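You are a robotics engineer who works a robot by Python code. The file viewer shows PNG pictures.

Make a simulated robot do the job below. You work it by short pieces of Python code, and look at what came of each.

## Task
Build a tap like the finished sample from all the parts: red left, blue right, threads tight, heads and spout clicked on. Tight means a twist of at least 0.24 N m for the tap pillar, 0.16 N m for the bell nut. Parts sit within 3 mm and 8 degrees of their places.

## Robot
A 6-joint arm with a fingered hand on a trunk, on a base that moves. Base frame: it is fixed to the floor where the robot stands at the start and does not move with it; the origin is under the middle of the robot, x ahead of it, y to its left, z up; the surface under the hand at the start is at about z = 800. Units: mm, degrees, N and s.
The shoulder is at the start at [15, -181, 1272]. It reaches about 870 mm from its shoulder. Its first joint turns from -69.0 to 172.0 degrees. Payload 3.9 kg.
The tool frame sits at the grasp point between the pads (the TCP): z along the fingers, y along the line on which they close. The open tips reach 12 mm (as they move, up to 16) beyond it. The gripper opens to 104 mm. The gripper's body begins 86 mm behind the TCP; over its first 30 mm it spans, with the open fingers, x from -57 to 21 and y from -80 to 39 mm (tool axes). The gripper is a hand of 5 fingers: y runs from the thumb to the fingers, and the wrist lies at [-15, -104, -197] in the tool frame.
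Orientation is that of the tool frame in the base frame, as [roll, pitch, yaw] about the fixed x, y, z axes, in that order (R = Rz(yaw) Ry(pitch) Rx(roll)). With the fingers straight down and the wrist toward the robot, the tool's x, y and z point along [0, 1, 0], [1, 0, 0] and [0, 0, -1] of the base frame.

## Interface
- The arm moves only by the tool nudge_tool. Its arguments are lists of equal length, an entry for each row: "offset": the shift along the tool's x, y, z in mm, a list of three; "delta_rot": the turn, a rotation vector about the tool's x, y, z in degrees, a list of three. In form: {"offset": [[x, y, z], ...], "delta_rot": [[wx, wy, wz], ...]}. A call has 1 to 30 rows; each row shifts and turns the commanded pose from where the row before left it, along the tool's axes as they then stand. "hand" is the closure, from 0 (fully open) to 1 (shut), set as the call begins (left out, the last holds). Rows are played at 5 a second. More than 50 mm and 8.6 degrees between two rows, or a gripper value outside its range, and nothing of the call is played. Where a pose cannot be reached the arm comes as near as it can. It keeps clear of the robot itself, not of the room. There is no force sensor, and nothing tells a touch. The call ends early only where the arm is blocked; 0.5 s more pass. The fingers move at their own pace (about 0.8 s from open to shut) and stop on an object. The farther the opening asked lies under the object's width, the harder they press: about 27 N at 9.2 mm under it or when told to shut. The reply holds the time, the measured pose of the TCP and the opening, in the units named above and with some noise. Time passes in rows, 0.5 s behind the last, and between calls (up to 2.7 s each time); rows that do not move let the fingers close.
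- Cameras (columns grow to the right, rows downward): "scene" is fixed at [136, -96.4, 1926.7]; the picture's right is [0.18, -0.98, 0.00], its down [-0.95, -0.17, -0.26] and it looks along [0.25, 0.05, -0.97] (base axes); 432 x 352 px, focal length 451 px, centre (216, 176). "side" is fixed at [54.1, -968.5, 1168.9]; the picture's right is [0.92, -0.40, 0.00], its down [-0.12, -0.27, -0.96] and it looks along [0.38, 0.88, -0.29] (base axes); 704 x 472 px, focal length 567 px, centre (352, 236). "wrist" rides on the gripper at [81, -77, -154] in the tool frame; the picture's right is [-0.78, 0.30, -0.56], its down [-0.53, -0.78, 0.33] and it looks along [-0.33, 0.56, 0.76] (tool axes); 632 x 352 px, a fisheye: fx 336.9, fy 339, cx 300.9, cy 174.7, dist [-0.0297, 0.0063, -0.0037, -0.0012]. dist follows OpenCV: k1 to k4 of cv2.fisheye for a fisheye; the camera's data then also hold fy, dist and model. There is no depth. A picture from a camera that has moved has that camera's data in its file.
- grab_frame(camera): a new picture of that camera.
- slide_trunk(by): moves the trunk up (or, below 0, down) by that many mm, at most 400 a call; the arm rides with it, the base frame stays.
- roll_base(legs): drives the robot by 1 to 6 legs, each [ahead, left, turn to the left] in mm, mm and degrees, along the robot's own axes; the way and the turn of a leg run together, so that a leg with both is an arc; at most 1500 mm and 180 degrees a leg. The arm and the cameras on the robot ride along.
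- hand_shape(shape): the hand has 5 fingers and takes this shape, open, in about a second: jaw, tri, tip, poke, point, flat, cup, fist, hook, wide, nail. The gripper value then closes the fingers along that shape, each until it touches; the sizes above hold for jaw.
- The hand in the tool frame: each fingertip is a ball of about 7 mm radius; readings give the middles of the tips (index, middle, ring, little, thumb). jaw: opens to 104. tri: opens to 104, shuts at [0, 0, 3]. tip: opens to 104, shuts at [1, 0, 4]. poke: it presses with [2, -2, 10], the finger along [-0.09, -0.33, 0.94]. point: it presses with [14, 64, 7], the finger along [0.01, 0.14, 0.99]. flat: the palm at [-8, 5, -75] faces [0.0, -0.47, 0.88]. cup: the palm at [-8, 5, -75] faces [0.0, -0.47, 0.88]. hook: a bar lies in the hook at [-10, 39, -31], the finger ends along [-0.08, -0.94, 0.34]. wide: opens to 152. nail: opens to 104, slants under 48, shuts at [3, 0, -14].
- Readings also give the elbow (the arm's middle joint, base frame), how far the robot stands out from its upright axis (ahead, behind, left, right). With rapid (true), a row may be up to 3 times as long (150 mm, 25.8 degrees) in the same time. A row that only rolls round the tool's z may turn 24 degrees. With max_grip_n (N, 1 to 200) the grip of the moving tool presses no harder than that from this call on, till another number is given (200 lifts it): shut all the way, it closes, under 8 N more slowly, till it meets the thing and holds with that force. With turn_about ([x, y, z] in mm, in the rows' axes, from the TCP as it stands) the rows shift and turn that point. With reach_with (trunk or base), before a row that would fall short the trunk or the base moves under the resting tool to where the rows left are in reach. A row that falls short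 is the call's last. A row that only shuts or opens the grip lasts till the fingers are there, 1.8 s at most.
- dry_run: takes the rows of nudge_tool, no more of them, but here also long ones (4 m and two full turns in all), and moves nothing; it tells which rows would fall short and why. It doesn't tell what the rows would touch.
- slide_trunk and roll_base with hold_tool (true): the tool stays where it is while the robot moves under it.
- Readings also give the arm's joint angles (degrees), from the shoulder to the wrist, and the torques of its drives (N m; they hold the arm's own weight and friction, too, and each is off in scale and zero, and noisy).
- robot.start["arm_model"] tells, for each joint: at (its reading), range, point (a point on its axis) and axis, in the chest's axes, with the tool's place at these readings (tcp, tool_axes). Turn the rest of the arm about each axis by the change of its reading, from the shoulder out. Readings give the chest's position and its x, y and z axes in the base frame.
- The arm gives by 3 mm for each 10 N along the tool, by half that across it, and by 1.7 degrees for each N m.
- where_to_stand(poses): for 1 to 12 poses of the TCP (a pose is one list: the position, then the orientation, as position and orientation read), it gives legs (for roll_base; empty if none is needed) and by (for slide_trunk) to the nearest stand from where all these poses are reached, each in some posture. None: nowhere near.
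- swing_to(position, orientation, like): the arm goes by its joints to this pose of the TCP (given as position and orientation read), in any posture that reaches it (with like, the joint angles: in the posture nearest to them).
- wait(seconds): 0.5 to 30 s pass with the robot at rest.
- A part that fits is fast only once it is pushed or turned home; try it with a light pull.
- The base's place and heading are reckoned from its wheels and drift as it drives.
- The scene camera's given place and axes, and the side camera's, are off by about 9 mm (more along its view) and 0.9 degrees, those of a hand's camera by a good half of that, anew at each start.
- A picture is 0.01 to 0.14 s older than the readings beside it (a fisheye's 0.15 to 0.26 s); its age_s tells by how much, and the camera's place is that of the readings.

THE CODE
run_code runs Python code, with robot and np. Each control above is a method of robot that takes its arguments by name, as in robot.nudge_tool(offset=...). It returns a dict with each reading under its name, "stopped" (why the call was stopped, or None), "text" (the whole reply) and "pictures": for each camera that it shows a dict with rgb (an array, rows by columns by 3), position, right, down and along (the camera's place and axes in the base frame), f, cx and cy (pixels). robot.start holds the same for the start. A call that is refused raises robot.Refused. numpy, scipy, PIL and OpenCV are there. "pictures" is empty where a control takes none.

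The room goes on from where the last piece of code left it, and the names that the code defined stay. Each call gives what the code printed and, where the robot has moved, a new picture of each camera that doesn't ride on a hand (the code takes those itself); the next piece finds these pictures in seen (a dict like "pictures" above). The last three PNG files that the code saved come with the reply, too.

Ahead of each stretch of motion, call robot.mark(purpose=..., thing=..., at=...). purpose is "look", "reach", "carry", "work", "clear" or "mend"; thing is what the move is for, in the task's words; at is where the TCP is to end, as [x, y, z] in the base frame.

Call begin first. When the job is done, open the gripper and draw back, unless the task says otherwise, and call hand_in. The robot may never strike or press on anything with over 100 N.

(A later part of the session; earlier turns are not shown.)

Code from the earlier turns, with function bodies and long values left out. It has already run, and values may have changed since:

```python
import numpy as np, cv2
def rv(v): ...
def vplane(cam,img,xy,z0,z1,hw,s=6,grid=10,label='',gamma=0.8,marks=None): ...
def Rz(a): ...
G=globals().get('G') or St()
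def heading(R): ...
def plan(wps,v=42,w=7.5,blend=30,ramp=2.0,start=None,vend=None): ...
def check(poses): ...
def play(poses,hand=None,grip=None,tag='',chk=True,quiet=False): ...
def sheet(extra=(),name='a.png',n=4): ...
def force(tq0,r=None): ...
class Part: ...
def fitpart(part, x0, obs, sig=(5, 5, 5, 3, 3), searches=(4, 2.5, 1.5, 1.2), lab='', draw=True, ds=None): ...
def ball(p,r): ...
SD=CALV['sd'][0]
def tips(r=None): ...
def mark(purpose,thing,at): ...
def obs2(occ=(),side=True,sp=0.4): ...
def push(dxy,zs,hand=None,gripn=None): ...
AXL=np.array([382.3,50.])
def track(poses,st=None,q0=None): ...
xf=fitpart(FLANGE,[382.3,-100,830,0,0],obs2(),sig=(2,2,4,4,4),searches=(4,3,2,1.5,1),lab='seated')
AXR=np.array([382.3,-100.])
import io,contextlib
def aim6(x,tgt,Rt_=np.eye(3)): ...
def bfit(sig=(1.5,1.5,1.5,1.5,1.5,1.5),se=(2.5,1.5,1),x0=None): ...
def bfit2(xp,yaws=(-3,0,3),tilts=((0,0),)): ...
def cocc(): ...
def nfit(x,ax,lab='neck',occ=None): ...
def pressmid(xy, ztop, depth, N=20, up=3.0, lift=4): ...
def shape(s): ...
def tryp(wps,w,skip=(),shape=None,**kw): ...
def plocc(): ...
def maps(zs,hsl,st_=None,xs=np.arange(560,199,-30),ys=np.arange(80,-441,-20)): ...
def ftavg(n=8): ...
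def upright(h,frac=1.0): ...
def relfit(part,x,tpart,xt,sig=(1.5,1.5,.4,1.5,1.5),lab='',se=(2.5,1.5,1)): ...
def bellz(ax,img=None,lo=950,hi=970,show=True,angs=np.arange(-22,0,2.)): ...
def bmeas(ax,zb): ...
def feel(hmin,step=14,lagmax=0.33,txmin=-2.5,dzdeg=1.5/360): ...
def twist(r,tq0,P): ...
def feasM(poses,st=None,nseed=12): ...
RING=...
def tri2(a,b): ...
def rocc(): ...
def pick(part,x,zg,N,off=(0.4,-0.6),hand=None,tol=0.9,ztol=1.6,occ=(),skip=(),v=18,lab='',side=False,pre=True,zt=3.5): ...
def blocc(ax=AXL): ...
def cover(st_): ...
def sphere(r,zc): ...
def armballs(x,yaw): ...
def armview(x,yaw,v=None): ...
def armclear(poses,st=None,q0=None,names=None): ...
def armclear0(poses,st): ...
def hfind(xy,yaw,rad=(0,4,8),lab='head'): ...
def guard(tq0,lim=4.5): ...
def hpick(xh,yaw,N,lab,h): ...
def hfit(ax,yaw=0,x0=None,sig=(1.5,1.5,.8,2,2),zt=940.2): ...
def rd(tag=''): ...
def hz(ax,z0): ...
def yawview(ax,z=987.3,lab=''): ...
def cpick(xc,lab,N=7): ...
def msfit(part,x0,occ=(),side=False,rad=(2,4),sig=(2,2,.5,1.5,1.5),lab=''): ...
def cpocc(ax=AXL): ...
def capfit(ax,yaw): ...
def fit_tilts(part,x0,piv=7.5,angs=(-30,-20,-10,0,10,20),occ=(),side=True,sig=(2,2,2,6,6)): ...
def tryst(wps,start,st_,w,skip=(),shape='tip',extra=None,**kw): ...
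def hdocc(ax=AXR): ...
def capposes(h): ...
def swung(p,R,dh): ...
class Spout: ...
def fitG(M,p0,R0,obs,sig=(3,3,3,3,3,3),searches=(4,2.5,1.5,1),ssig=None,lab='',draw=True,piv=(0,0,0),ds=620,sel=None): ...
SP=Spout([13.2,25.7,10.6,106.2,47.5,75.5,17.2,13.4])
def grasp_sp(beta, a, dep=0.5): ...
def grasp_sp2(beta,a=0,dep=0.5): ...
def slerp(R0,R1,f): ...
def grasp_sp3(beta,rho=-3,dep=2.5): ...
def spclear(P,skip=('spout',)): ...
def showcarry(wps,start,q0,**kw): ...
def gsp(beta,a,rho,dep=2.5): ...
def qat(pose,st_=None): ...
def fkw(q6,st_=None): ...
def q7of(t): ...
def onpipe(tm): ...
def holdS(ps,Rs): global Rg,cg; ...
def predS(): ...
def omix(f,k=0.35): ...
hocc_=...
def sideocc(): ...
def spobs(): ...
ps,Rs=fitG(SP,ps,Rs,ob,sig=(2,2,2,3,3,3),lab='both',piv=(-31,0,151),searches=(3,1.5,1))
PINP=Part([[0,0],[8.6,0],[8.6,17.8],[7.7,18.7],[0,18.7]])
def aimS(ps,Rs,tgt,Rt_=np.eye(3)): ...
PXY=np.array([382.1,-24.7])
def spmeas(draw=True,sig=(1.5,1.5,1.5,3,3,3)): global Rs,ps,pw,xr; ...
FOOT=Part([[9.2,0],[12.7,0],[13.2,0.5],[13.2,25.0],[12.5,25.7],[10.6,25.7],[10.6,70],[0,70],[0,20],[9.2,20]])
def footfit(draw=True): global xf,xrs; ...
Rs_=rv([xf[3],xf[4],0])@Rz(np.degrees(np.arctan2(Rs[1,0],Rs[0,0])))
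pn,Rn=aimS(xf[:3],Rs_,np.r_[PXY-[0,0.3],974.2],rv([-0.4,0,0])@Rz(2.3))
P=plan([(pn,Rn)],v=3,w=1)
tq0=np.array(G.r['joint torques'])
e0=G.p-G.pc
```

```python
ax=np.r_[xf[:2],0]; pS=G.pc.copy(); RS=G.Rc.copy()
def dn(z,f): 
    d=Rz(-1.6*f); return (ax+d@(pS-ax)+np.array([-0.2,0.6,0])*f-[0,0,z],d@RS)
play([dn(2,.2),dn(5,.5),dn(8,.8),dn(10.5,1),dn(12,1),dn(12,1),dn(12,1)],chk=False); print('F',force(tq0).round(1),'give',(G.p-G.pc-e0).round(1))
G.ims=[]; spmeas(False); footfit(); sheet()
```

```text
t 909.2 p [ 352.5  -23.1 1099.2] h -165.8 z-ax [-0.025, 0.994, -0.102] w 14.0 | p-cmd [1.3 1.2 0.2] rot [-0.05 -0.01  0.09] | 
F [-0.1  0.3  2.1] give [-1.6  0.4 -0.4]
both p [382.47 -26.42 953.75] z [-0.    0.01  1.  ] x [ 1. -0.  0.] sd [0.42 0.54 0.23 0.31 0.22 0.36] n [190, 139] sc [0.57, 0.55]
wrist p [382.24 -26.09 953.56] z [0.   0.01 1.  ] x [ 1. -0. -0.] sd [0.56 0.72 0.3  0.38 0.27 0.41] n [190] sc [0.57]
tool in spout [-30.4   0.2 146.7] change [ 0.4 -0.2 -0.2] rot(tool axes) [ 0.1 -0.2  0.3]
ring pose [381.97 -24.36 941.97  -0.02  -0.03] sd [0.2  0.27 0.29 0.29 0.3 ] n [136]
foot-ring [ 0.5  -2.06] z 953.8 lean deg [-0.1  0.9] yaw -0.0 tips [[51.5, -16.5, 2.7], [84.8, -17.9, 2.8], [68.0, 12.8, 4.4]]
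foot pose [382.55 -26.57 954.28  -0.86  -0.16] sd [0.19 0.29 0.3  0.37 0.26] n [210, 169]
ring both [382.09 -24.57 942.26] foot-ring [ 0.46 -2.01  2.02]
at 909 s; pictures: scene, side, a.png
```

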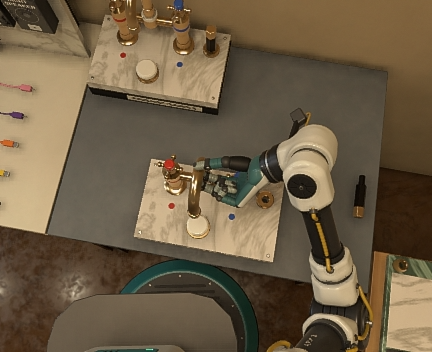

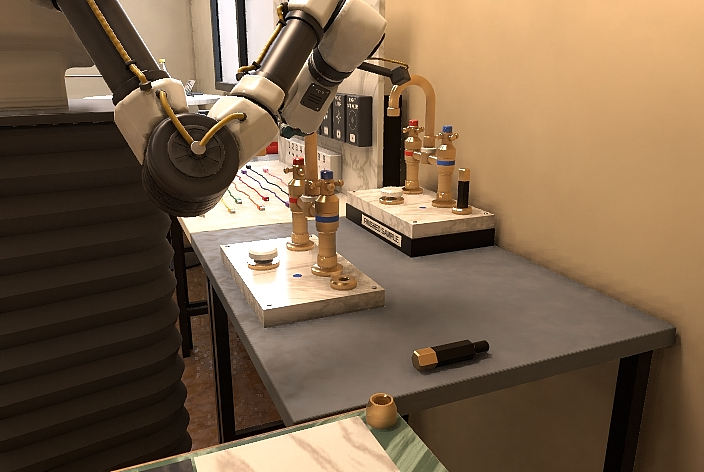

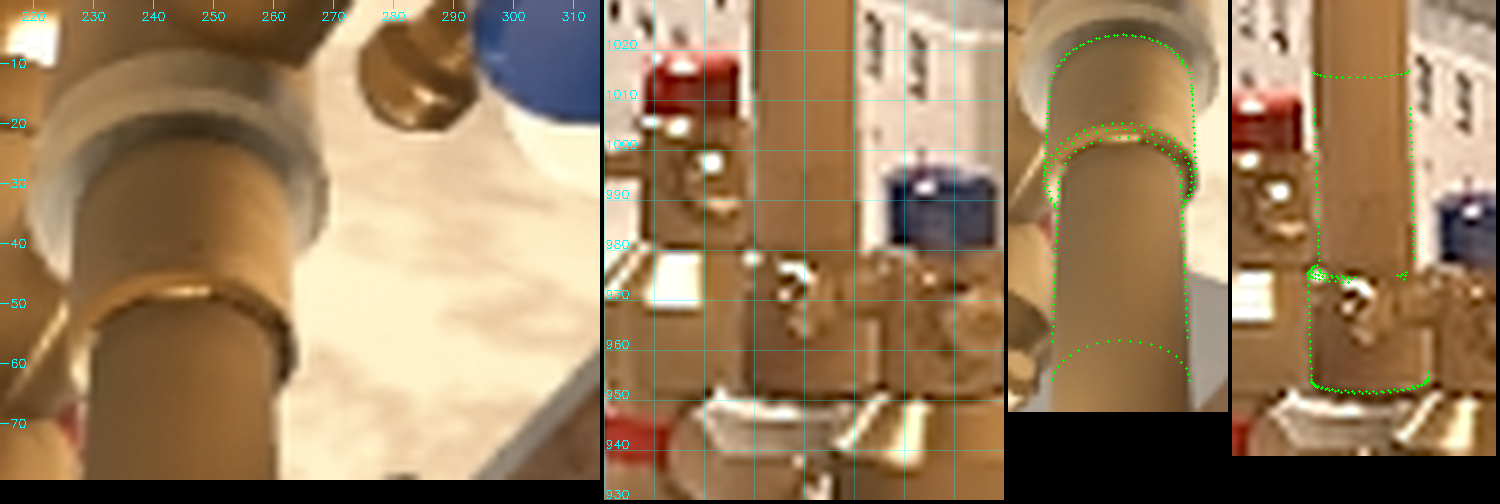

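```python
mark('work','spout',G.pc-[0,0,6])
p0=G.pc.copy()
for zs in ([1.5,3,3],[4.5,6,6]):
    play([(p0-[0,0,z],G.Rc) for z in zs],chk=False,quiet=True); f=rd('press')
    if f[2]>18: break
G.ims=[]; spmeas(False); footfit(); sheet()
```

```text
press cmd dz -3.0 z 1097.4 F [-0.3 -1.7  6.4] give [-1.4 -0.6  0.8] [[7.5, 12.4, 2.8], [-1.2, -17.8, 2.9]]
press cmd dz -6.0 z 1095.0 F [-0.1 -2.9 11.5] give [-2.  -1.   1.4] [[9.1, 10.6, 3.2], [-1.3, -20.2, 3.1]]
both p [382.04 -25.61 951.75] z [-0.  0.  1.] x [ 1. -0.  0.] sd [0.44 0.56 0.24 0.33 0.24 0.36] n [191, 139] sc [0.51, 0.54]
wrist p [381.74 -25.19 951.42] z [-0. -0.  1.] x [ 1. -0.  0.] sd [0.57 0.71 0.3  0.36 0.27 0.38] n [192] sc [0.53]
tool in spout [-31.2   0.8 144.9] change [-0.8  0.6 -1.8] rot(tool axes) [-0.5 -0.1 -0.1]
ring pose [381.89 -24.74 941.95  -0.02  -0.03] sd [0.2  0.26 0.29 0.29 0.3 ] n [141]
foot-ring [ 0.15 -0.87] z 951.8 lean deg [-0.2  0.1] yaw -0.2 tips [[51.2, -15.3, 2.9], [86.3, -15.9, 3.2], [67.9, 14.3, 5.9]]
foot pose [382.01 -25.66 952.14  -0.05  -0.15] sd [0.2  0.3  0.32 0.37 0.26] n [213, 156]
ring both [382.08 -24.96 942.33] foot-ring [-0.07 -0.7  -0.19]
at 911 s; pictures: scene, side, a.png
```

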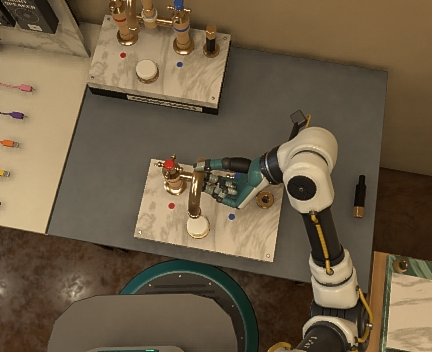

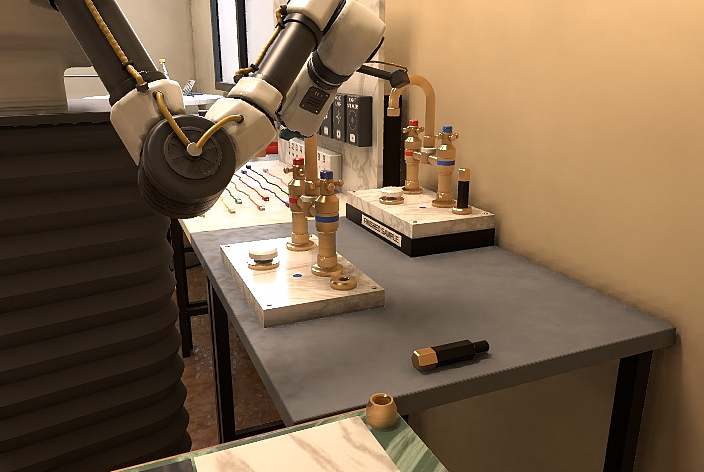

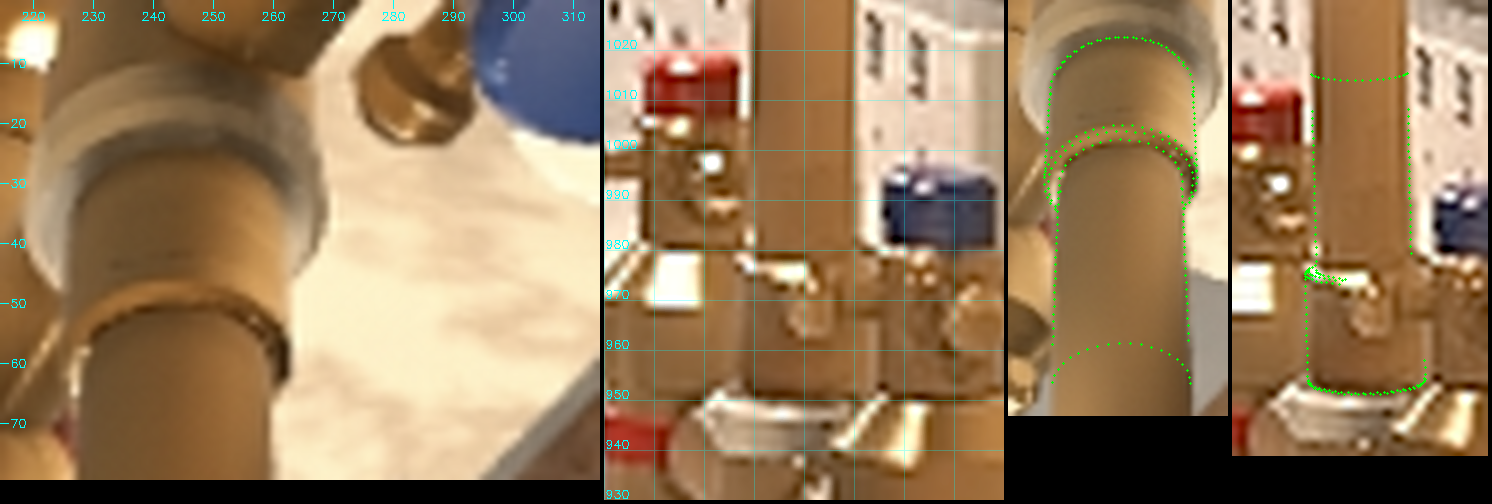

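```python
play([(p0-[0,0,z],G.Rc) for z in (7.5,9,9)],chk=False,quiet=True); rd('press')
play([(p0-[0,0,z],G.Rc) for z in (6,3,1,-0.5,-0.5)],chk=False,quiet=True); f=rd('pull')
if f[2]>-4.5:
    play([(p0-[0,0,z],G.Rc) for z in (-1.7,-2.7,-2.7)],chk=False,quiet=True); f=rd('pull')
G.ims=[]; spmeas(False); footfit(False); bellz(AXL,show=False); bellz(AXR,show=False); sheet()
```

```text
press cmd dz -9.0 z 1093.2 F [ 0.  -2.7 15.8] give [-1.8 -0.6  2.6] [[5.9, 10.8, 1.8], [-1.8, -21.3, 3.1]]
pull cmd dz 0.5 z 1097.2 F [ 0.1 -1.  -0.9] give [ 0.  -3.2 -2.9] [[7.7, 13.3, 4.0], [-0.7, -17.2, 3.0]]
pull cmd dz 2.7 z 1100.4 F [ 1.4 -2.3 -4.9] give [-0.7 -0.5 -1.9] [[7.0, 14.2, 3.9], [-0.1, -16.2, 2.1]]
both p [381.78 -24.91 952.29] z [ 0.01 -0.01  1.  ] x [ 1.   -0.01 -0.01] sd [0.43 0.51 0.22 0.28 0.22 0.33] n [189, 139] sc [0.53, 0.49]
wrist p [381.78 -24.88 952.27] z [ 0.01 -0.01  1.  ] x [ 1.   -0.01 -0.01] sd [0.58 0.71 0.3  0.35 0.27 0.38] n [189] sc [0.53]
tool in spout [-30.2   1.8 147.9] change [1. 1. 3.] rot(tool axes) [-1.4  0.1 -0.7]
ring pose [381.62 -23.93 941.99  -0.04  -0.04] sd [0.21 0.28 0.29 0.3  0.3 ] n [132]
foot-ring [ 0.16 -0.98] z 952.3 lean deg [ 0.6 -0.7] yaw -0.7 tips [[54.9, -16.3, 3.9], [80.7, -15.7, 4.0], [67.3, 13.5, 5.9]]
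foot pose [381.77 -24.89 952.27   0.85   0.57] sd [0.21 0.32 0.34 0.38 0.27] n [209, 163]
ring both [381.78 -24.16 942.33] foot-ring [-0.01 -0.73 -0.06]
shoulder z 958.2 -> bottom 940.2 (grad 18.3)
shoulder z 959.2 -> bottom 941.2 (grad 5.5)
at 914 s; pictures: scene, side, a.png
```

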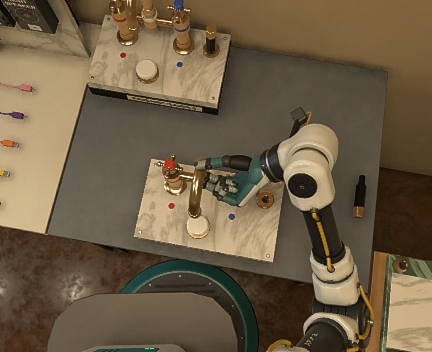

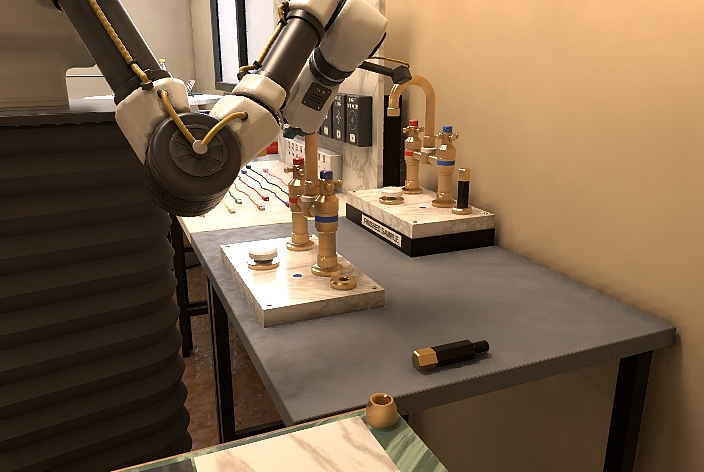

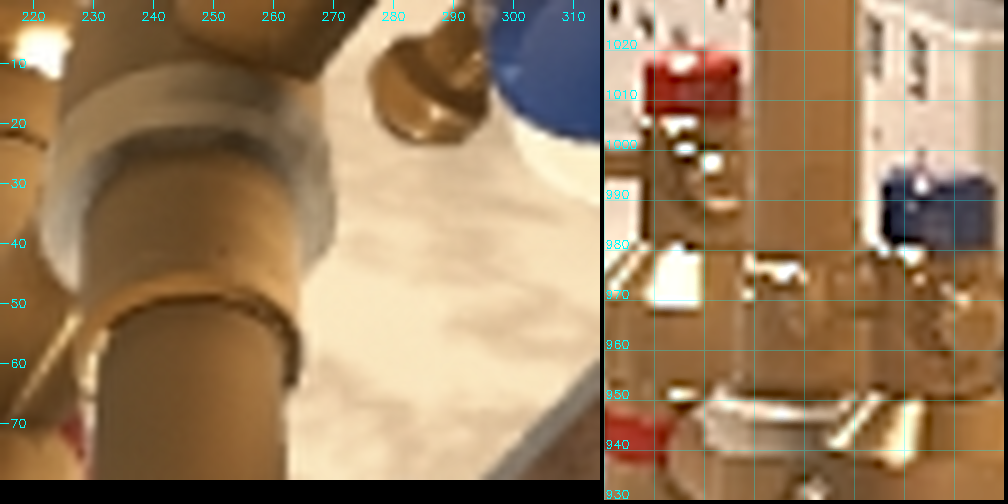

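```python
play([(p0+[0,0,z],G.Rc) for z in (4,5.2,5.2,5.2)],chk=False,quiet=True); f=rd('pull')
G.ims=[]; spmeas(False); footfit(False); bellz(AXL,show=False); bellz(AXR,show=False); G.ims.append(vplane(SD,G.sd['rgb'],AXR,880,1010,35,s=5)); sheet()
```

```text
pull cmd dz 5.2 z 1104.6 F [ 1.2 -1.6  0.8] give [-0.5 -0.8 -0.2] [[6.2, 14.0, 4.2], [-2.1, -16.1, 1.6]]
both p [380.47 -24.99 958.3 ] z [ 0.01 -0.02  1.  ] x [ 1.   -0.04 -0.01] sd [0.45 0.53 0.22 0.3  0.24 0.35] n [190, 135] sc [0.51, 0.53]
wrist p [380.34 -24.68 958.33] z [ 0.01 -0.02  1.  ] x [ 1.   -0.04 -0.01] sd [0.59 0.7  0.3  0.35 0.28 0.38] n [190] sc [0.53]
tool in spout [-29.4   2.2 147. ] change [ 0.8  0.3 -0.9] rot(tool axes) [-0.6 -1.2 -0.2]
ring pose [380.69 -24.15 941.99  -0.03  -0.03] sd [0.2  0.27 0.29 0.29 0.3 ] n [131]
foot-ring [-0.22 -0.84] z 958.3 lean deg [ 0.5 -0.9] yaw -2.1 tips [[54.2, -16.6, 4.5], [84.4, -17.0, 3.5], [68.2, 12.9, 5.9]]
foot pose [380.35 -24.96 958.46   1.17   0.72] sd [0.2  0.28 0.27 0.36 0.27] n [216, 215]
ring both [380.87 -24.37 942.29] foot-ring [-0.52 -0.59  6.17]
shoulder z 958.2 -> bottom 940.2 (grad 18.4)
shoulder z 958.2 -> bottom 940.2 (grad 4.8)
at 915 s; pictures: scene, side, a.png
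```

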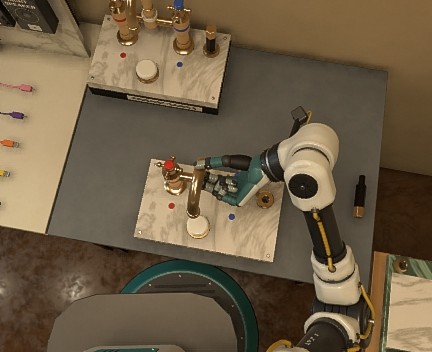

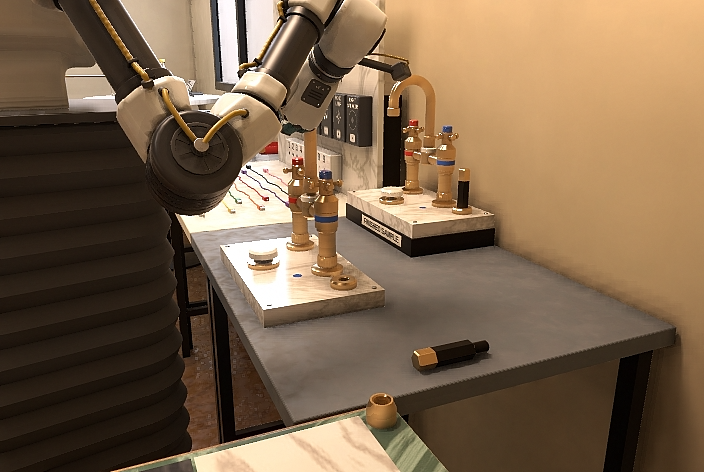

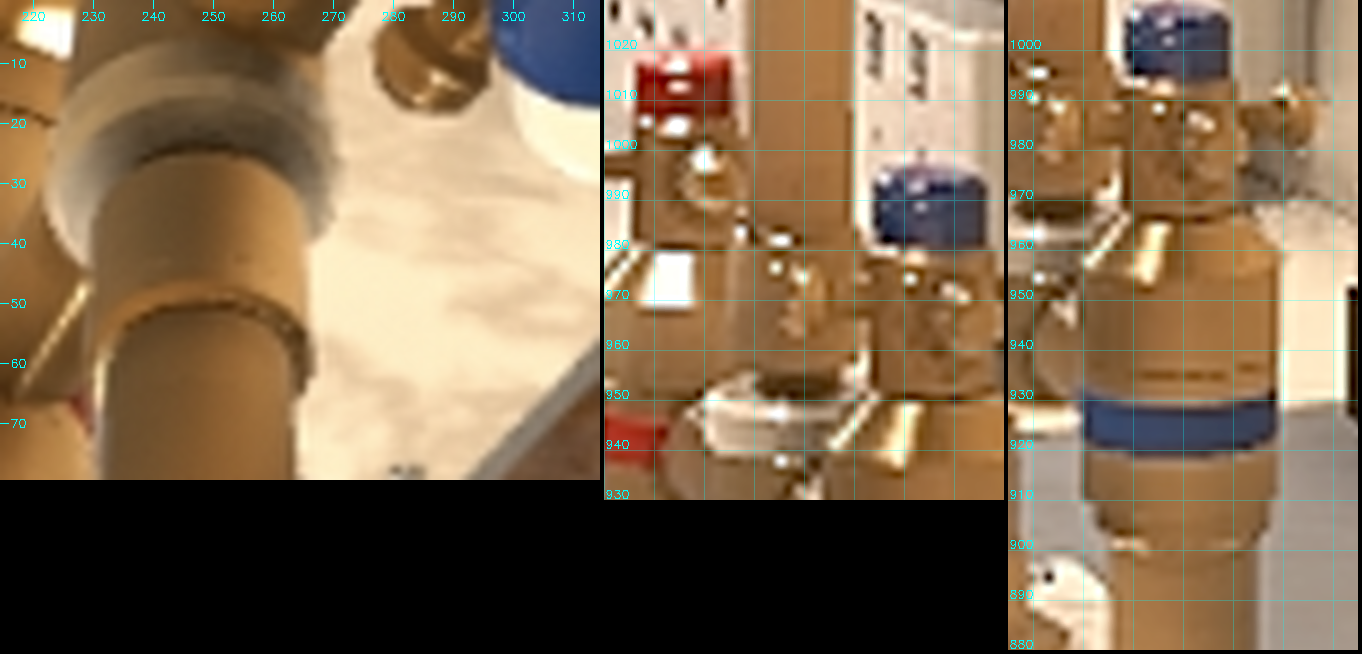

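```python
mark('mend','spout',G.pc+[0,0,18])
ax=np.r_[xf[:2],0]; pS=G.pc.copy(); RS=G.Rc.copy()
def upp(z,f):
    d=Rz(3.0*f); return (ax+d@(pS-ax)+np.array([0.5,0,0])*f+[0,0,z],d@RS)
PP=[upp(3,.2),upp(8,.5),upp(13,.8),upp(17,1),upp(18.5,1)]; print(track(PP).round()[-1])
play(PP+[PP[-1]]*3,chk=False); rd('up')
G.ims=[]; spmeas(False); footfit(); sheet()
```

```text
[  15.   31.  128.   97. -107.  166.    0.    6.]
t 916.9 p [ 354.9  -25.1 1121.3] h -163.0 z-ax [-0.075, 0.992, -0.102] w 14.2 | p-cmd [ 3.2  0.7 -1.4] rot [-0.05  0.09 -0.01] | 
up cmd dz 23.7 z 1121.3 F [-0.2  0.3 -0.2] give [ 0.4 -0.1 -2. ] [[7.8, 14.2, 4.1], [2.0, -16.8, 2.3]]
both p [376.67 -21.06 976.18] z [ 0.03 -0.03  1.  ] x [ 1.    0.04 -0.03] sd [0.61 0.58 0.25 0.35 0.34 0.42] n [135, 94] sc [0.36, 0.42]
wrist p [378.2  -22.38 976.95] z [ 0.02 -0.02  1.  ] x [ 1.    0.03 -0.02] sd [0.73 0.73 0.3  0.38 0.37 0.38] n [142] sc [0.4]
tool in spout [-28.1   1.7 145.7] change [ 1.3 -0.5 -1.2] rot(tool axes) [-0.   1.6 -0.8]
ring pose [381.05 -24.07 941.98  -0.02  -0.02] sd [0.29 0.35 0.29 0.3  0.3 ] n [97]
foot-ring [-4.38  3.  ] z 976.2 lean deg [ 1.9 -1.5] yaw 2.1 tips [[47.5, -16.3, 3.7], [79.1, -17.1, 2.5], [62.9, 13.0, 6.2]]
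foot pose [375.91 -20.87 975.34   1.43   1.61] sd [0.29 0.4  0.32 0.45 0.35] n [120, 197]
ring both [381.45 -24.48 942.28] foot-ring [-5.55  3.62 23.07]
at 917 s; pictures: scene, side, a.png
```

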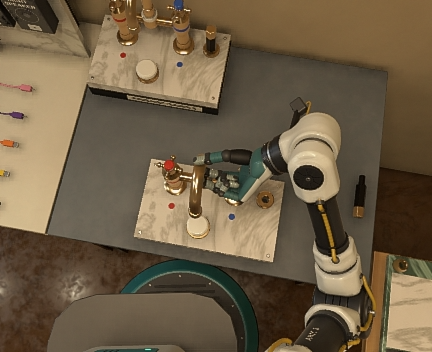

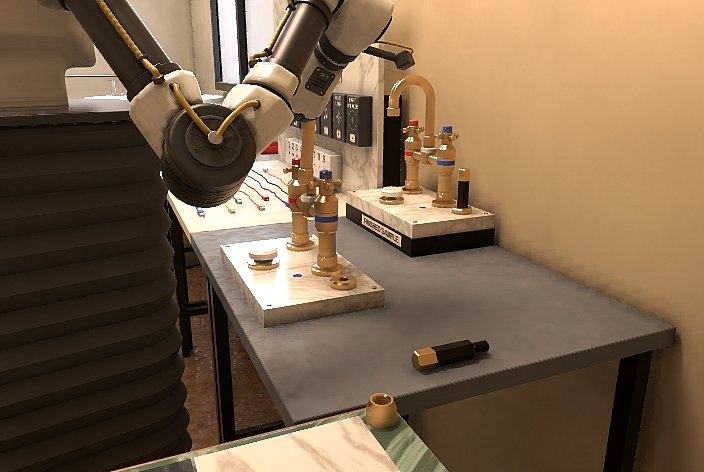

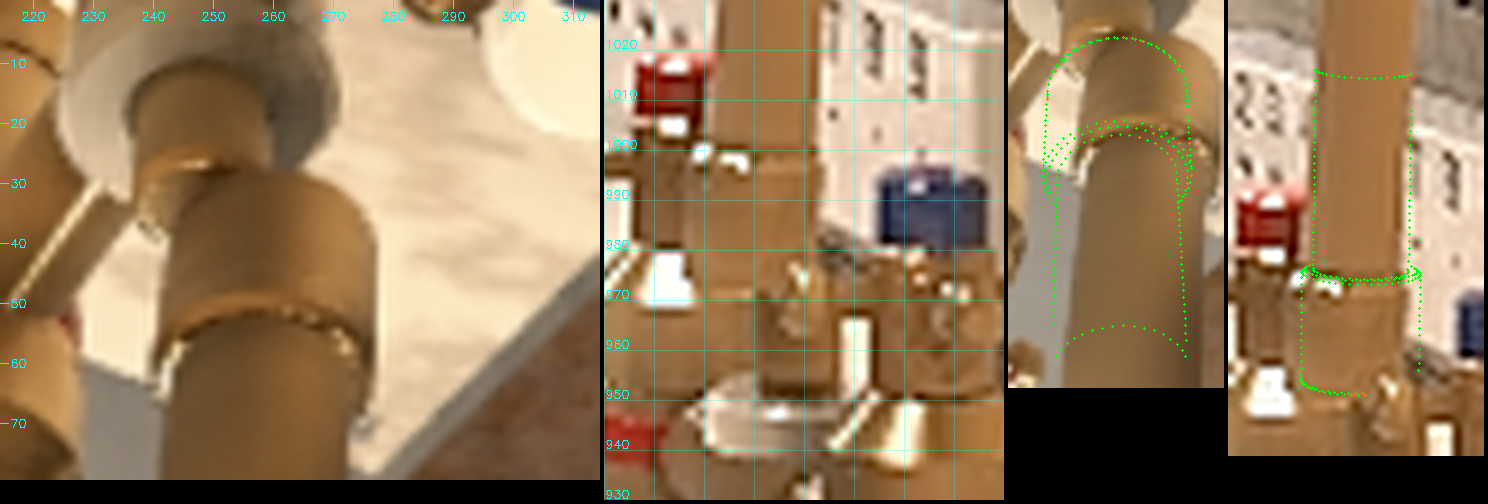

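```python
def spmulti(angs=(-6,-3,0,3,6),angx=(0,)):
    global ps,Rs
    ob=spobs(); best=None; piv=np.array([-31,0,151.])
    for a in angs:
      for b in angx:
        R0=rv([b,a,0])@Rs; p0_=ps+Rs@piv-R0@piv
        p_,R_=fitG(SP,p0_,R0,ob,sig=(1.5,1.5,1.5,3,3,3),lab=None,piv=piv,searches=(4,2.5,1.5,1),draw=False); s_=sum(G.sc); print(a,b,p_.round(1),G.sc)
        if best is None or s_>best[0]: best=(s_,p_,R_)
    ps,Rs=fitG(SP,best[1],best[2],ob,sig=(1.5,1.5,1.5,3,3,3),lab='both',piv=piv,searches=(1.5,1)); holdS(ps,Rs)
    print('lean deg',np.degrees(Rs[:2,2]).round(1),'yaw %.1f'%np.degrees(np.arctan2(Rs[1,0],Rs[0,0])),'tips',onpipe((tips()-ps)@Rs)[[0,1,4]].round(1).tolist())
G.ims=[]; spmulti((1,2.5,4)); footfit(); sheet()
```

```text
1 0 [369.9 -24.7 973.9] [0.53, 0.54]
2.5 0 [369.9 -24.6 973.8] [0.54, 0.55]
4 0 [369.9 -24.6 973.8] [0.53, 0.54]
both p [369.75 -24.49 973.81] z [ 0.1  -0.    0.99] x [ 0.99  0.03 -0.1 ] sd [0.52 0.56 0.22 0.3  0.26 0.39] n [196, 111] sc [0.52, 0.56]
tool in spout [-31.2   1.9 146.5] change [-3.1  0.2  0.8] rot(tool axes) [ 1.  -0.1 -4. ]
lean deg [ 5.8 -0.2] yaw 1.9 tips [[51.5, -16.9, 4.3], [83.7, -17.6, 2.9], [67.0, 12.5, 6.1]]
foot pose [369.91 -24.68 974.53   0.15   5.83] sd [0.2  0.26 0.27 0.37 0.28] n [209, 201]
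ring both [381.38 -24.46 942.32] foot-ring [-11.47  -0.23  22.21]
at 917 s; pictures: a.png
```

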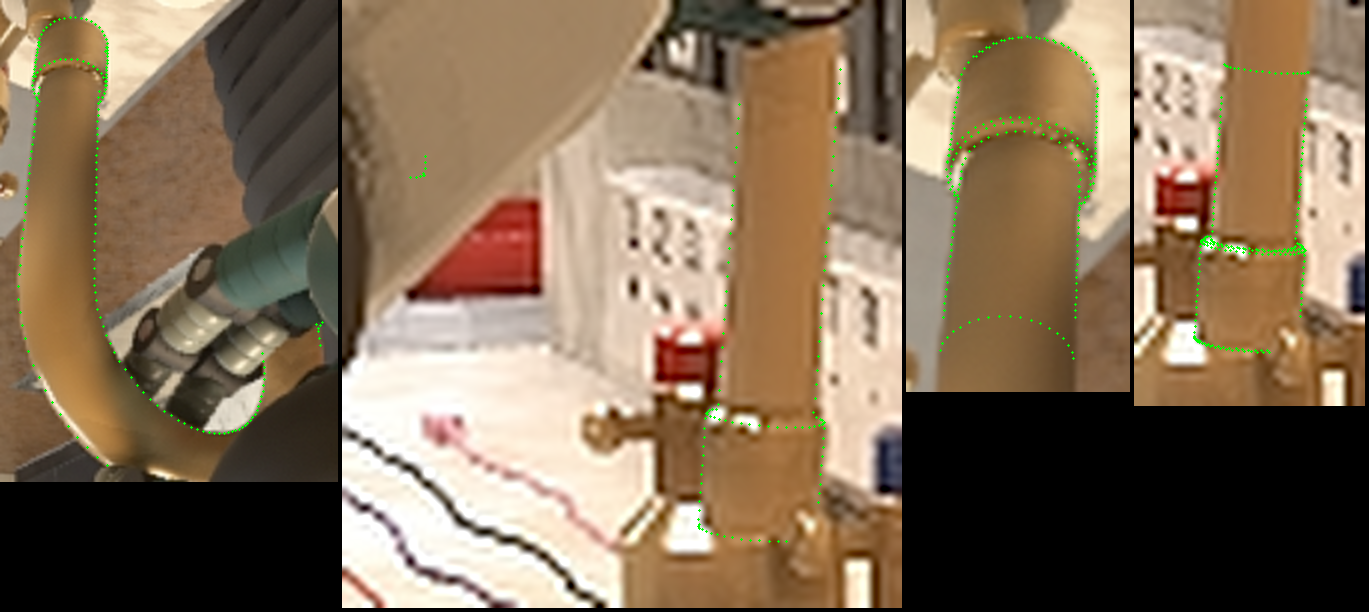

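```python
Rs_=rv([xf[3],xf[4],0])@Rz(np.degrees(np.arctan2(Rs[1,0],Rs[0,0])))
PXY=np.array([381.6,-24.5])
pn,Rn=aimS(xf[:3],Rs_,np.r_[PXY,976.0],Rz(1.0)); print(track([(pn,Rn)]*2)[-1].round(),(pn-G.pc).round(1))
P=plan([(pn,Rn)],v=3,w=2); print(len(P),check(P)); play(P+[P[-1]]*3,chk=False)
G.ims=[]; spmeas(False); footfit(); sheet()
```

```text
[  12.   32.  132.   93. -104.  163.    0.    9.] [-3.2  1.1 -1. ]
5 None
t 918.6 p [ 349.2  -24.3 1119.6] h -159.0 z-ax [-0.054, 0.993, -0.109] w 14.2 | p-cmd [ 0.8  0.4 -2.2] rot [0.08 0.31 0.26] | 
both p [386.67 -23.69 975.7 ] z [-0.05 -0.01  1.  ] x [1.   0.02 0.05] sd [0.45 0.52 0.25 0.3  0.24 0.31] n [191, 118] sc [0.52, 0.63]
wrist p [386.64 -23.64 975.61] z [-0.05 -0.01  1.  ] x [1.   0.02 0.05] sd [0.58 0.69 0.34 0.36 0.29 0.34] n [191] sc [0.53]
tool in spout [-30.6   2.3 146.5] change [ 0.6  0.4 -0. ] rot(tool axes) [-0.6 -0.2  3. ]
ring pose [380.61 -24.18 941.99  -0.02  -0.01] sd [0.22 0.29 0.3  0.3  0.3 ] n [119]
foot-ring [6.06 0.49] z 975.7 lean deg [-2.8 -0.9] yaw 1.1 tips [[51.7, -17.2, 4.5], [85.4, -17.3, 4.1], [67.1, 12.9, 7.5]]
foot pose [386.68 -23.88 976.4    0.68  -2.9 ] sd [0.19 0.29 0.29 0.38 0.29] n [211, 176]
ring both [380.81 -24.41 942.39] foot-ring [ 5.87  0.53 24.01]
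at 919 s; pictures: scene, side, a.png
```

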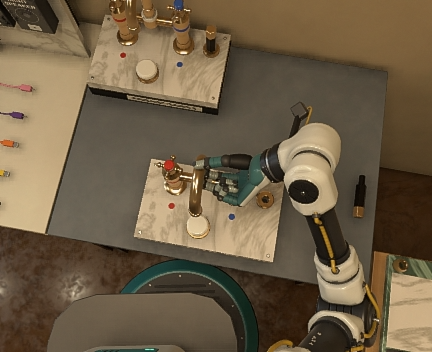

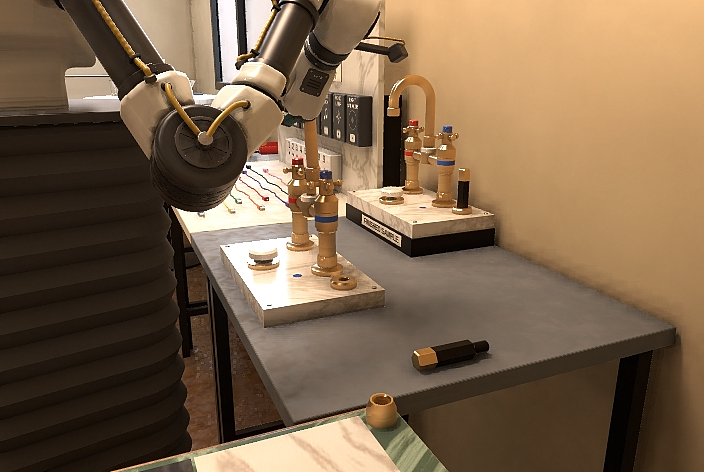

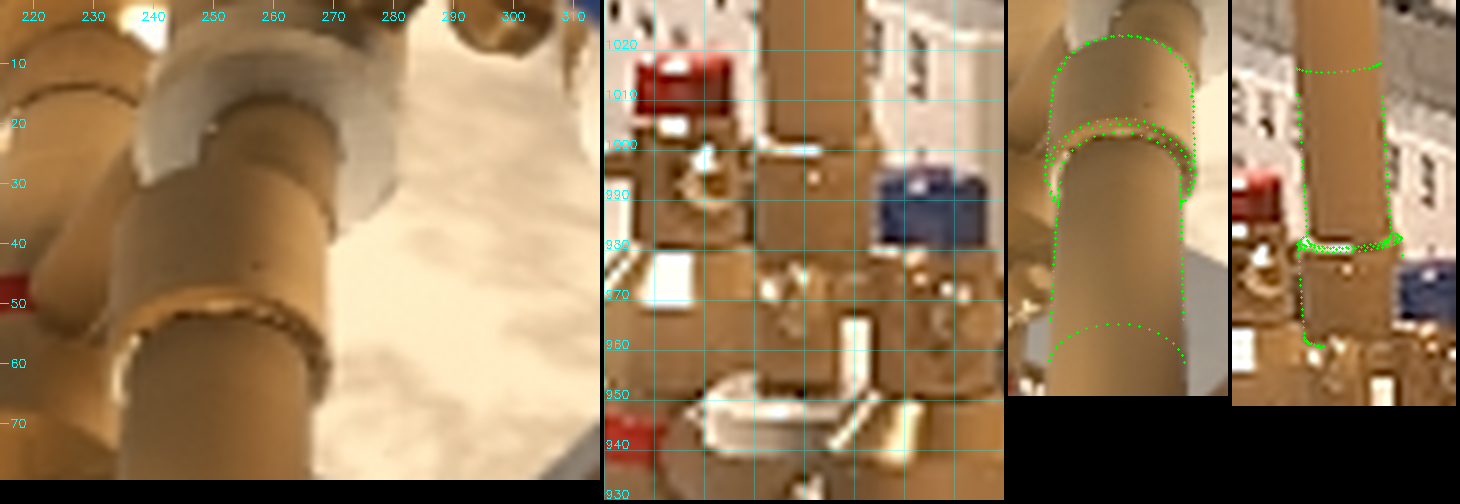

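```python
d=np.r_[xrs[:2]-xf[:2],0]*0.92+[0,0,-2.0]; print(d)
pS=G.pc.copy(); play([(pS+d*f,G.Rc) for f in (.3,.7,1,1,1,1)],chk=False)
G.ims=[]; spmeas(False); footfit(); sheet()
```

```text
[-5.4  -0.49 -2.  ]
t 919.9 p [ 343.8  -25.6 1119. ] h -159.1 z-ax [-0.053, 0.993, -0.109] w 13.6 | p-cmd [ 0.8 -0.3 -0.8] rot [0.08 0.31 0.16] | 
both p [388.53 -25.46 977.68] z [-0.11 -0.01  0.99] x [0.99 0.04 0.11] sd [0.45 0.5  0.23 0.31 0.25 0.37] n [189, 131] sc [0.47, 0.63]
wrist p [388.49 -25.44 977.66] z [-0.11 -0.01  0.99] x [0.99 0.04 0.11] sd [0.62 0.7  0.33 0.4  0.33 0.4 ] n [189] sc [0.47]
tool in spout [-30.3   2.3 145.7] change [ 0.4 -0.1 -0.8] rot(tool axes) [0.8 0.2 3.4]
ring pose [380.74 -24.25 941.97  -0.    -0.02] sd [0.22 0.29 0.3  0.3  0.3 ] n [114]
foot-ring [ 7.8  -1.21] z 977.7 lean deg [-6.1 -0.5] yaw 2.1 tips [[51.8, -16.7, 4.2], [85.7, -17.2, 4.4], [67.6, 13.6, 7.5]]
foot pose [388.73 -25.81 978.53   0.52  -6.34] sd [0.21 0.3  0.3  0.38 0.29] n [214, 180]
ring both [380.97 -24.49 942.38] foot-ring [ 7.76 -1.32 26.15]
at 920 s; pictures: scene, side, a.png
```

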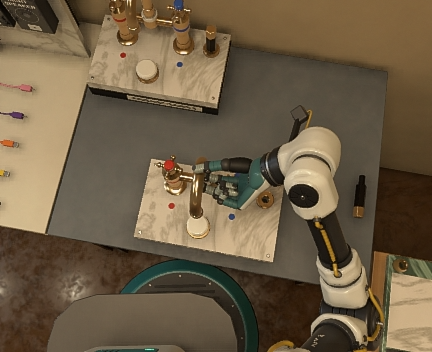

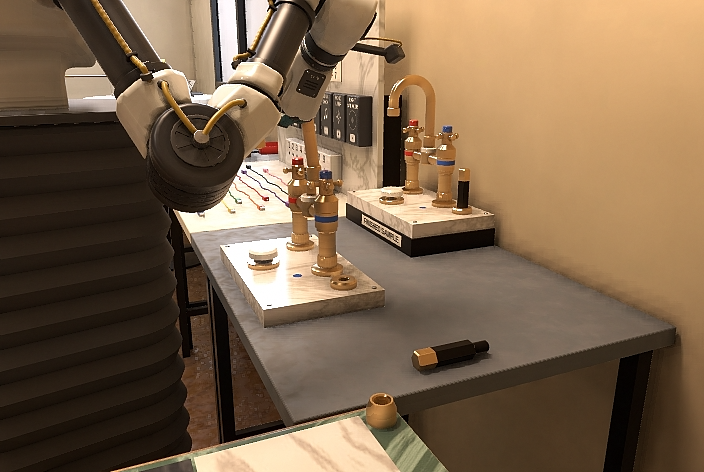

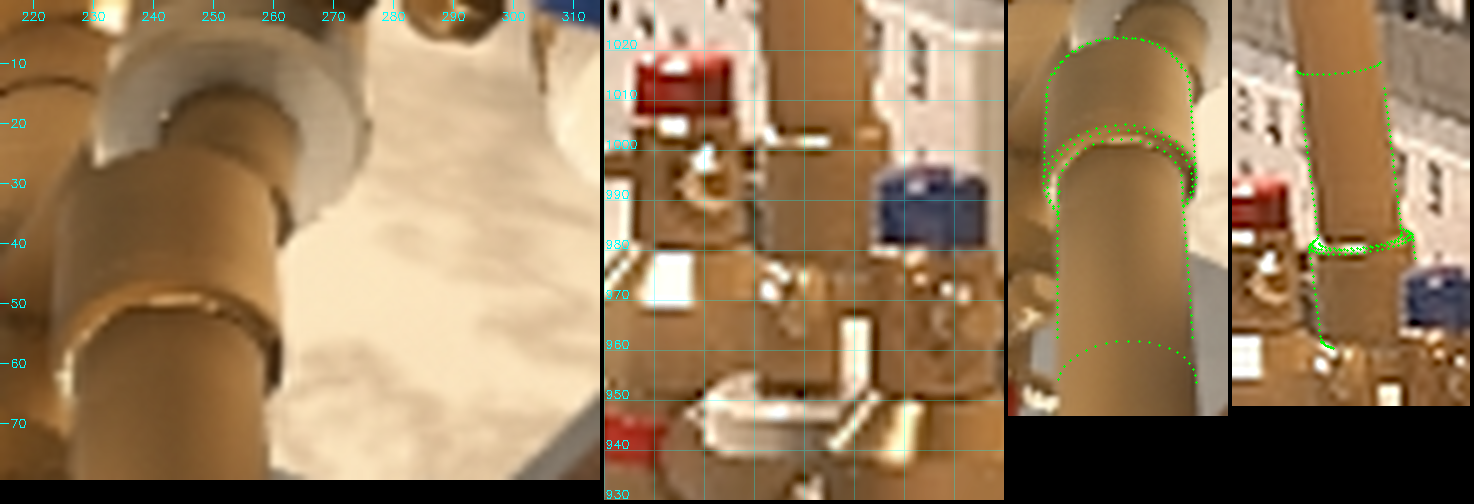

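```python
for e in G.log[-24:]:
    print(round(e['time_s'],1),e['width'],[e['fingertips'][i] for i in (0,1,4)])
for k in range(3):
    r_=robot.grab_frame(camera='wrist'); im_=r_['pictures']['wrist']['rgb']
    row=im_[40].astype(float).mean(1); print(r_.get('time_s'),r_.get('fingertips',[None]*5)[::4], 'right edge',240+np.argmax(np.gradient(row[240:290])))
G.ims=[]; spmeas(False); footfit(); sheet()
```

```text
879.1 14.5 [[0.9, 15.6, 3.7], [-8.7, -1.9, -59.1], [1.1, -17.0, 2.8]]
880.4 14.4 [[0.9, 15.6, 3.7], [-8.7, -1.9, -59.1], [1.1, -17.0, 2.8]]
881.7 14.4 [[0.9, 15.6, 3.7], [-8.7, -1.9, -59.1], [1.1, -17.0, 2.8]]
882.7 14.4 [[0.9, 15.6, 3.7], [-8.7, -1.9, -59.1], [1.1, -17.0, 2.8]]
885.4 33.7 [[1.4, 24.8, 4.7], [-7.4, -3.8, -48.0], [-0.4, -25.9, 3.0]]
886.3 91.7 [[7.7, 57.9, 3.1], [-9.8, 52.7, 4.4], [-0.5, -59.2, 2.2]]
891.8 36.3 [[8.9, 25.4, 4.5], [-9.3, 24.6, 4.0], [-0.2, -25.4, 2.8]]
893.3 36.5 [[8.9, 25.4, 4.5], [-9.3, 24.6, 4.0], [-0.2, -25.4, 2.8]]
894.7 17.3 [[7.5, 14.5, 3.8], [-9.0, 15.1, 4.2], [-0.3, -15.7, 2.1]]
896.6 15.2 [[7.7, 15.0, 3.9], [-10.6, 14.6, 3.7], [0.1, -15.1, 3.7]]
902.0 15.3 [[6.8, 14.1, 3.9], [-10.6, 14.6, 3.7], [-3.0, -15.6, 1.7]]
904.5 14.4 [[9.0, 14.3, 3.5], [-9.3, 15.3, 3.9], [-1.3, -16.6, 2.7]]
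906.1 14.3 [[9.0, 14.3, 3.5], [-9.3, 15.3, 3.9], [-1.3, -16.6, 2.7]]
907.6 14.1 [[9.0, 14.3, 3.5], [-8.6, 15.7, 3.9], [-1.3, -16.6, 2.7]]
909.2 14.0 [[8.7, 13.6, 3.8], [-8.6, 15.7, 3.9], [-1.3, -16.6, 2.7]]
910.0 14.7 [[7.5, 12.4, 2.8], [-9.7, 13.9, 4.0], [-1.2, -17.8, 2.9]]
910.6 14.2 [[9.1, 10.6, 3.2], [-10.1, 12.1, 3.5], [-1.3, -20.2, 3.1]]
911.7 14.1 [[5.9, 10.8, 1.8], [-8.0, 9.9, 3.3], [-1.8, -21.3, 3.1]]
912.9 14.0 [[7.7, 13.3, 4.0], [-7.2, 13.8, 3.8], [-0.7, -17.2, 3.0]]
914.0 14.1 [[7.0, 14.2, 3.9], [-7.1, 13.9, 3.8], [-0.1, -16.2, 2.1]]
915.1 14.7 [[6.2, 14.0, 4.2], [-9.8, 15.2, 3.5], [-2.1, -16.1, 1.6]]
916.9 14.2 [[7.8, 14.2, 4.1], [-9.0, 13.9, 2.6], [2.0, -16.8, 2.3]]
918.6 14.2 [[7.8, 14.2, 4.1], [-9.7, 14.4, 3.6], [0.5, -17.3, 3.0]]
919.9 13.6 [[8.0, 12.8, 3.6], [-9.7, 14.4, 3.6], [-1.7, -18.4, 3.1]]
None [None, None] right edge 262
None [None, None] right edge 262
None [None, None] right edge 262
both p [389.05 -25.88 978.03] z [-0.11 -0.    0.99] x [0.99 0.04 0.11] sd [0.45 0.51 0.23 0.33 0.25 0.37] n [188, 130] sc [0.49, 0.65]
wrist p [388.94 -25.81 977.9 ] z [-0.12 -0.    0.99] x [0.99 0.04 0.12] sd [0.62 0.7  0.33 0.41 0.33 0.41] n [188] sc [0.5]
tool in spout [-29.8   2.  145.6] change [ 0.4 -0.3 -0.1] rot(tool axes) [ 0.2 -0.1  0.4]
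ring pose [380.75 -24.25 941.97   0.    -0.02] sd [0.22 0.29 0.3  0.3  0.3 ] n [117]
foot-ring [ 8.3  -1.63] z 978.0 lean deg [-6.5 -0.2] yaw 2.1 tips [[51.3, -16.6, 4.0], [85.0, -17.2, 4.1], [67.0, 13.7, 7.1]]
foot pose [388.99 -26.14 979.21   0.1   -6.72] sd [0.2  0.3  0.29 0.38 0.3 ] n [208, 182]
ring both [380.96 -24.5  942.37] foot-ring [ 8.02 -1.64 26.84]
at 920 s; pictures: a.png
```

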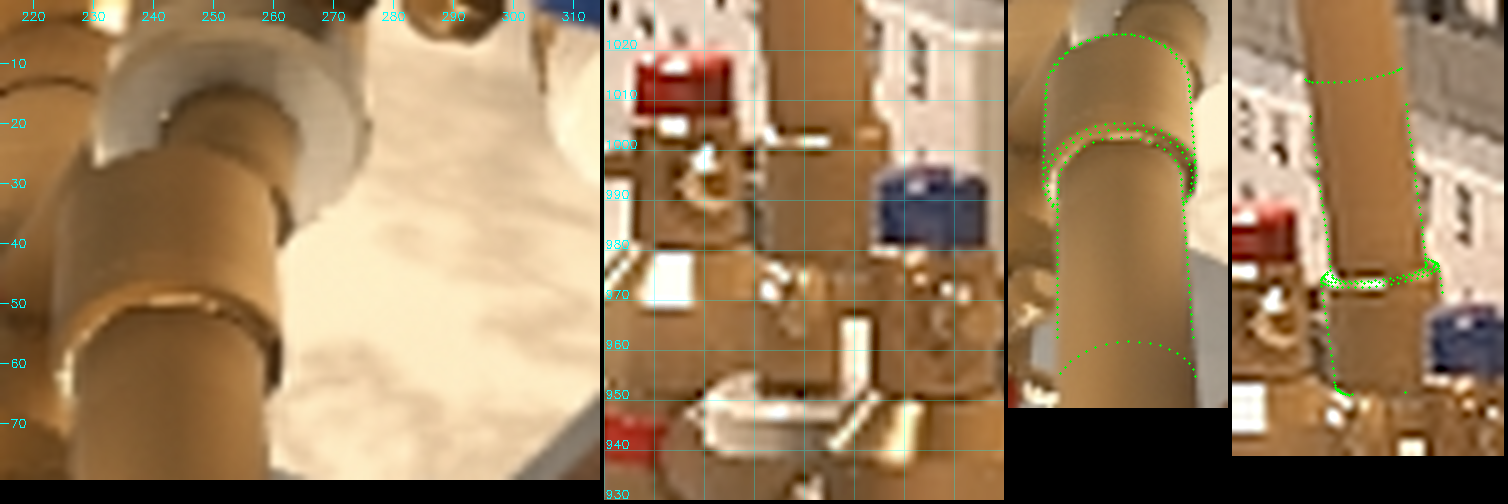

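```python
Rs_=rv([xf[3],xf[4],0])@Rz(np.degrees(np.arctan2(Rs[1,0],Rs[0,0])))
PXY=np.array([381.0,-24.5])
pn,Rn=aimS(xf[:3],Rs_,np.r_[PXY,974.8],rv([0,-0.5,0])@Rz(1.5)); print(track([(pn,Rn)]*2)[-1].round(),(pn-G.pc).round(1),heading(Rn))
P=plan([(pn,Rn)],v=3,w=2); print(len(P),check(P)); play(P+[P[-1]]*3,chk=False)
G.ims=[]; spmeas(False); footfit(); sheet()
```

```text
[  14.   31.  129.   96. -107.  168.    0.    4.] [ 7.5  2.2 -0.2] -164.05589946529352
6 None
t 921.8 p [ 351.3  -23.1 1119.2] h -163.9 z-ax [-0.049, 0.993, -0.108] w 13.7 | p-cmd [ 0.8 -0.  -0.3] rot [-0.08 -0.01 -0.06] | 
both p [381.11 -23.36 974.93] z [-0. -0.  1.] x [1.   0.02 0.  ] sd [0.51 0.58 0.22 0.34 0.26 0.39] n [187, 113] sc [0.52, 0.59]
wrist p [381.02 -23.26 974.87] z [ 0. -0.  1.] x [ 1.    0.02 -0.  ] sd [0.63 0.7  0.28 0.38 0.31 0.41] n [188] sc [0.53]
tool in spout [-30.4   2.1 145.7] change [-0.6  0.1  0.1] rot(tool axes) [-0.3 -0.1 -0.5]
ring pose [380.75 -23.87 941.99  -0.    -0.01] sd [0.26 0.39 0.3  0.3  0.3 ] n [89]
foot-ring [0.37 0.52] z 974.9 lean deg [-0.  -0.2] yaw 0.9 tips [[52.1, -16.8, 4.1], [86.0, -17.2, 4.1], [67.8, 13.5, 7.3]]
foot pose [381.22 -23.48 975.27   0.25  -0.14] sd [0.2  0.29 0.28 0.37 0.27] n [211, 192]
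ring both [380.99 -24.26 942.29] foot-ring [ 0.23  0.78 22.99]
at 922 s; pictures: scene, side, a.png
```

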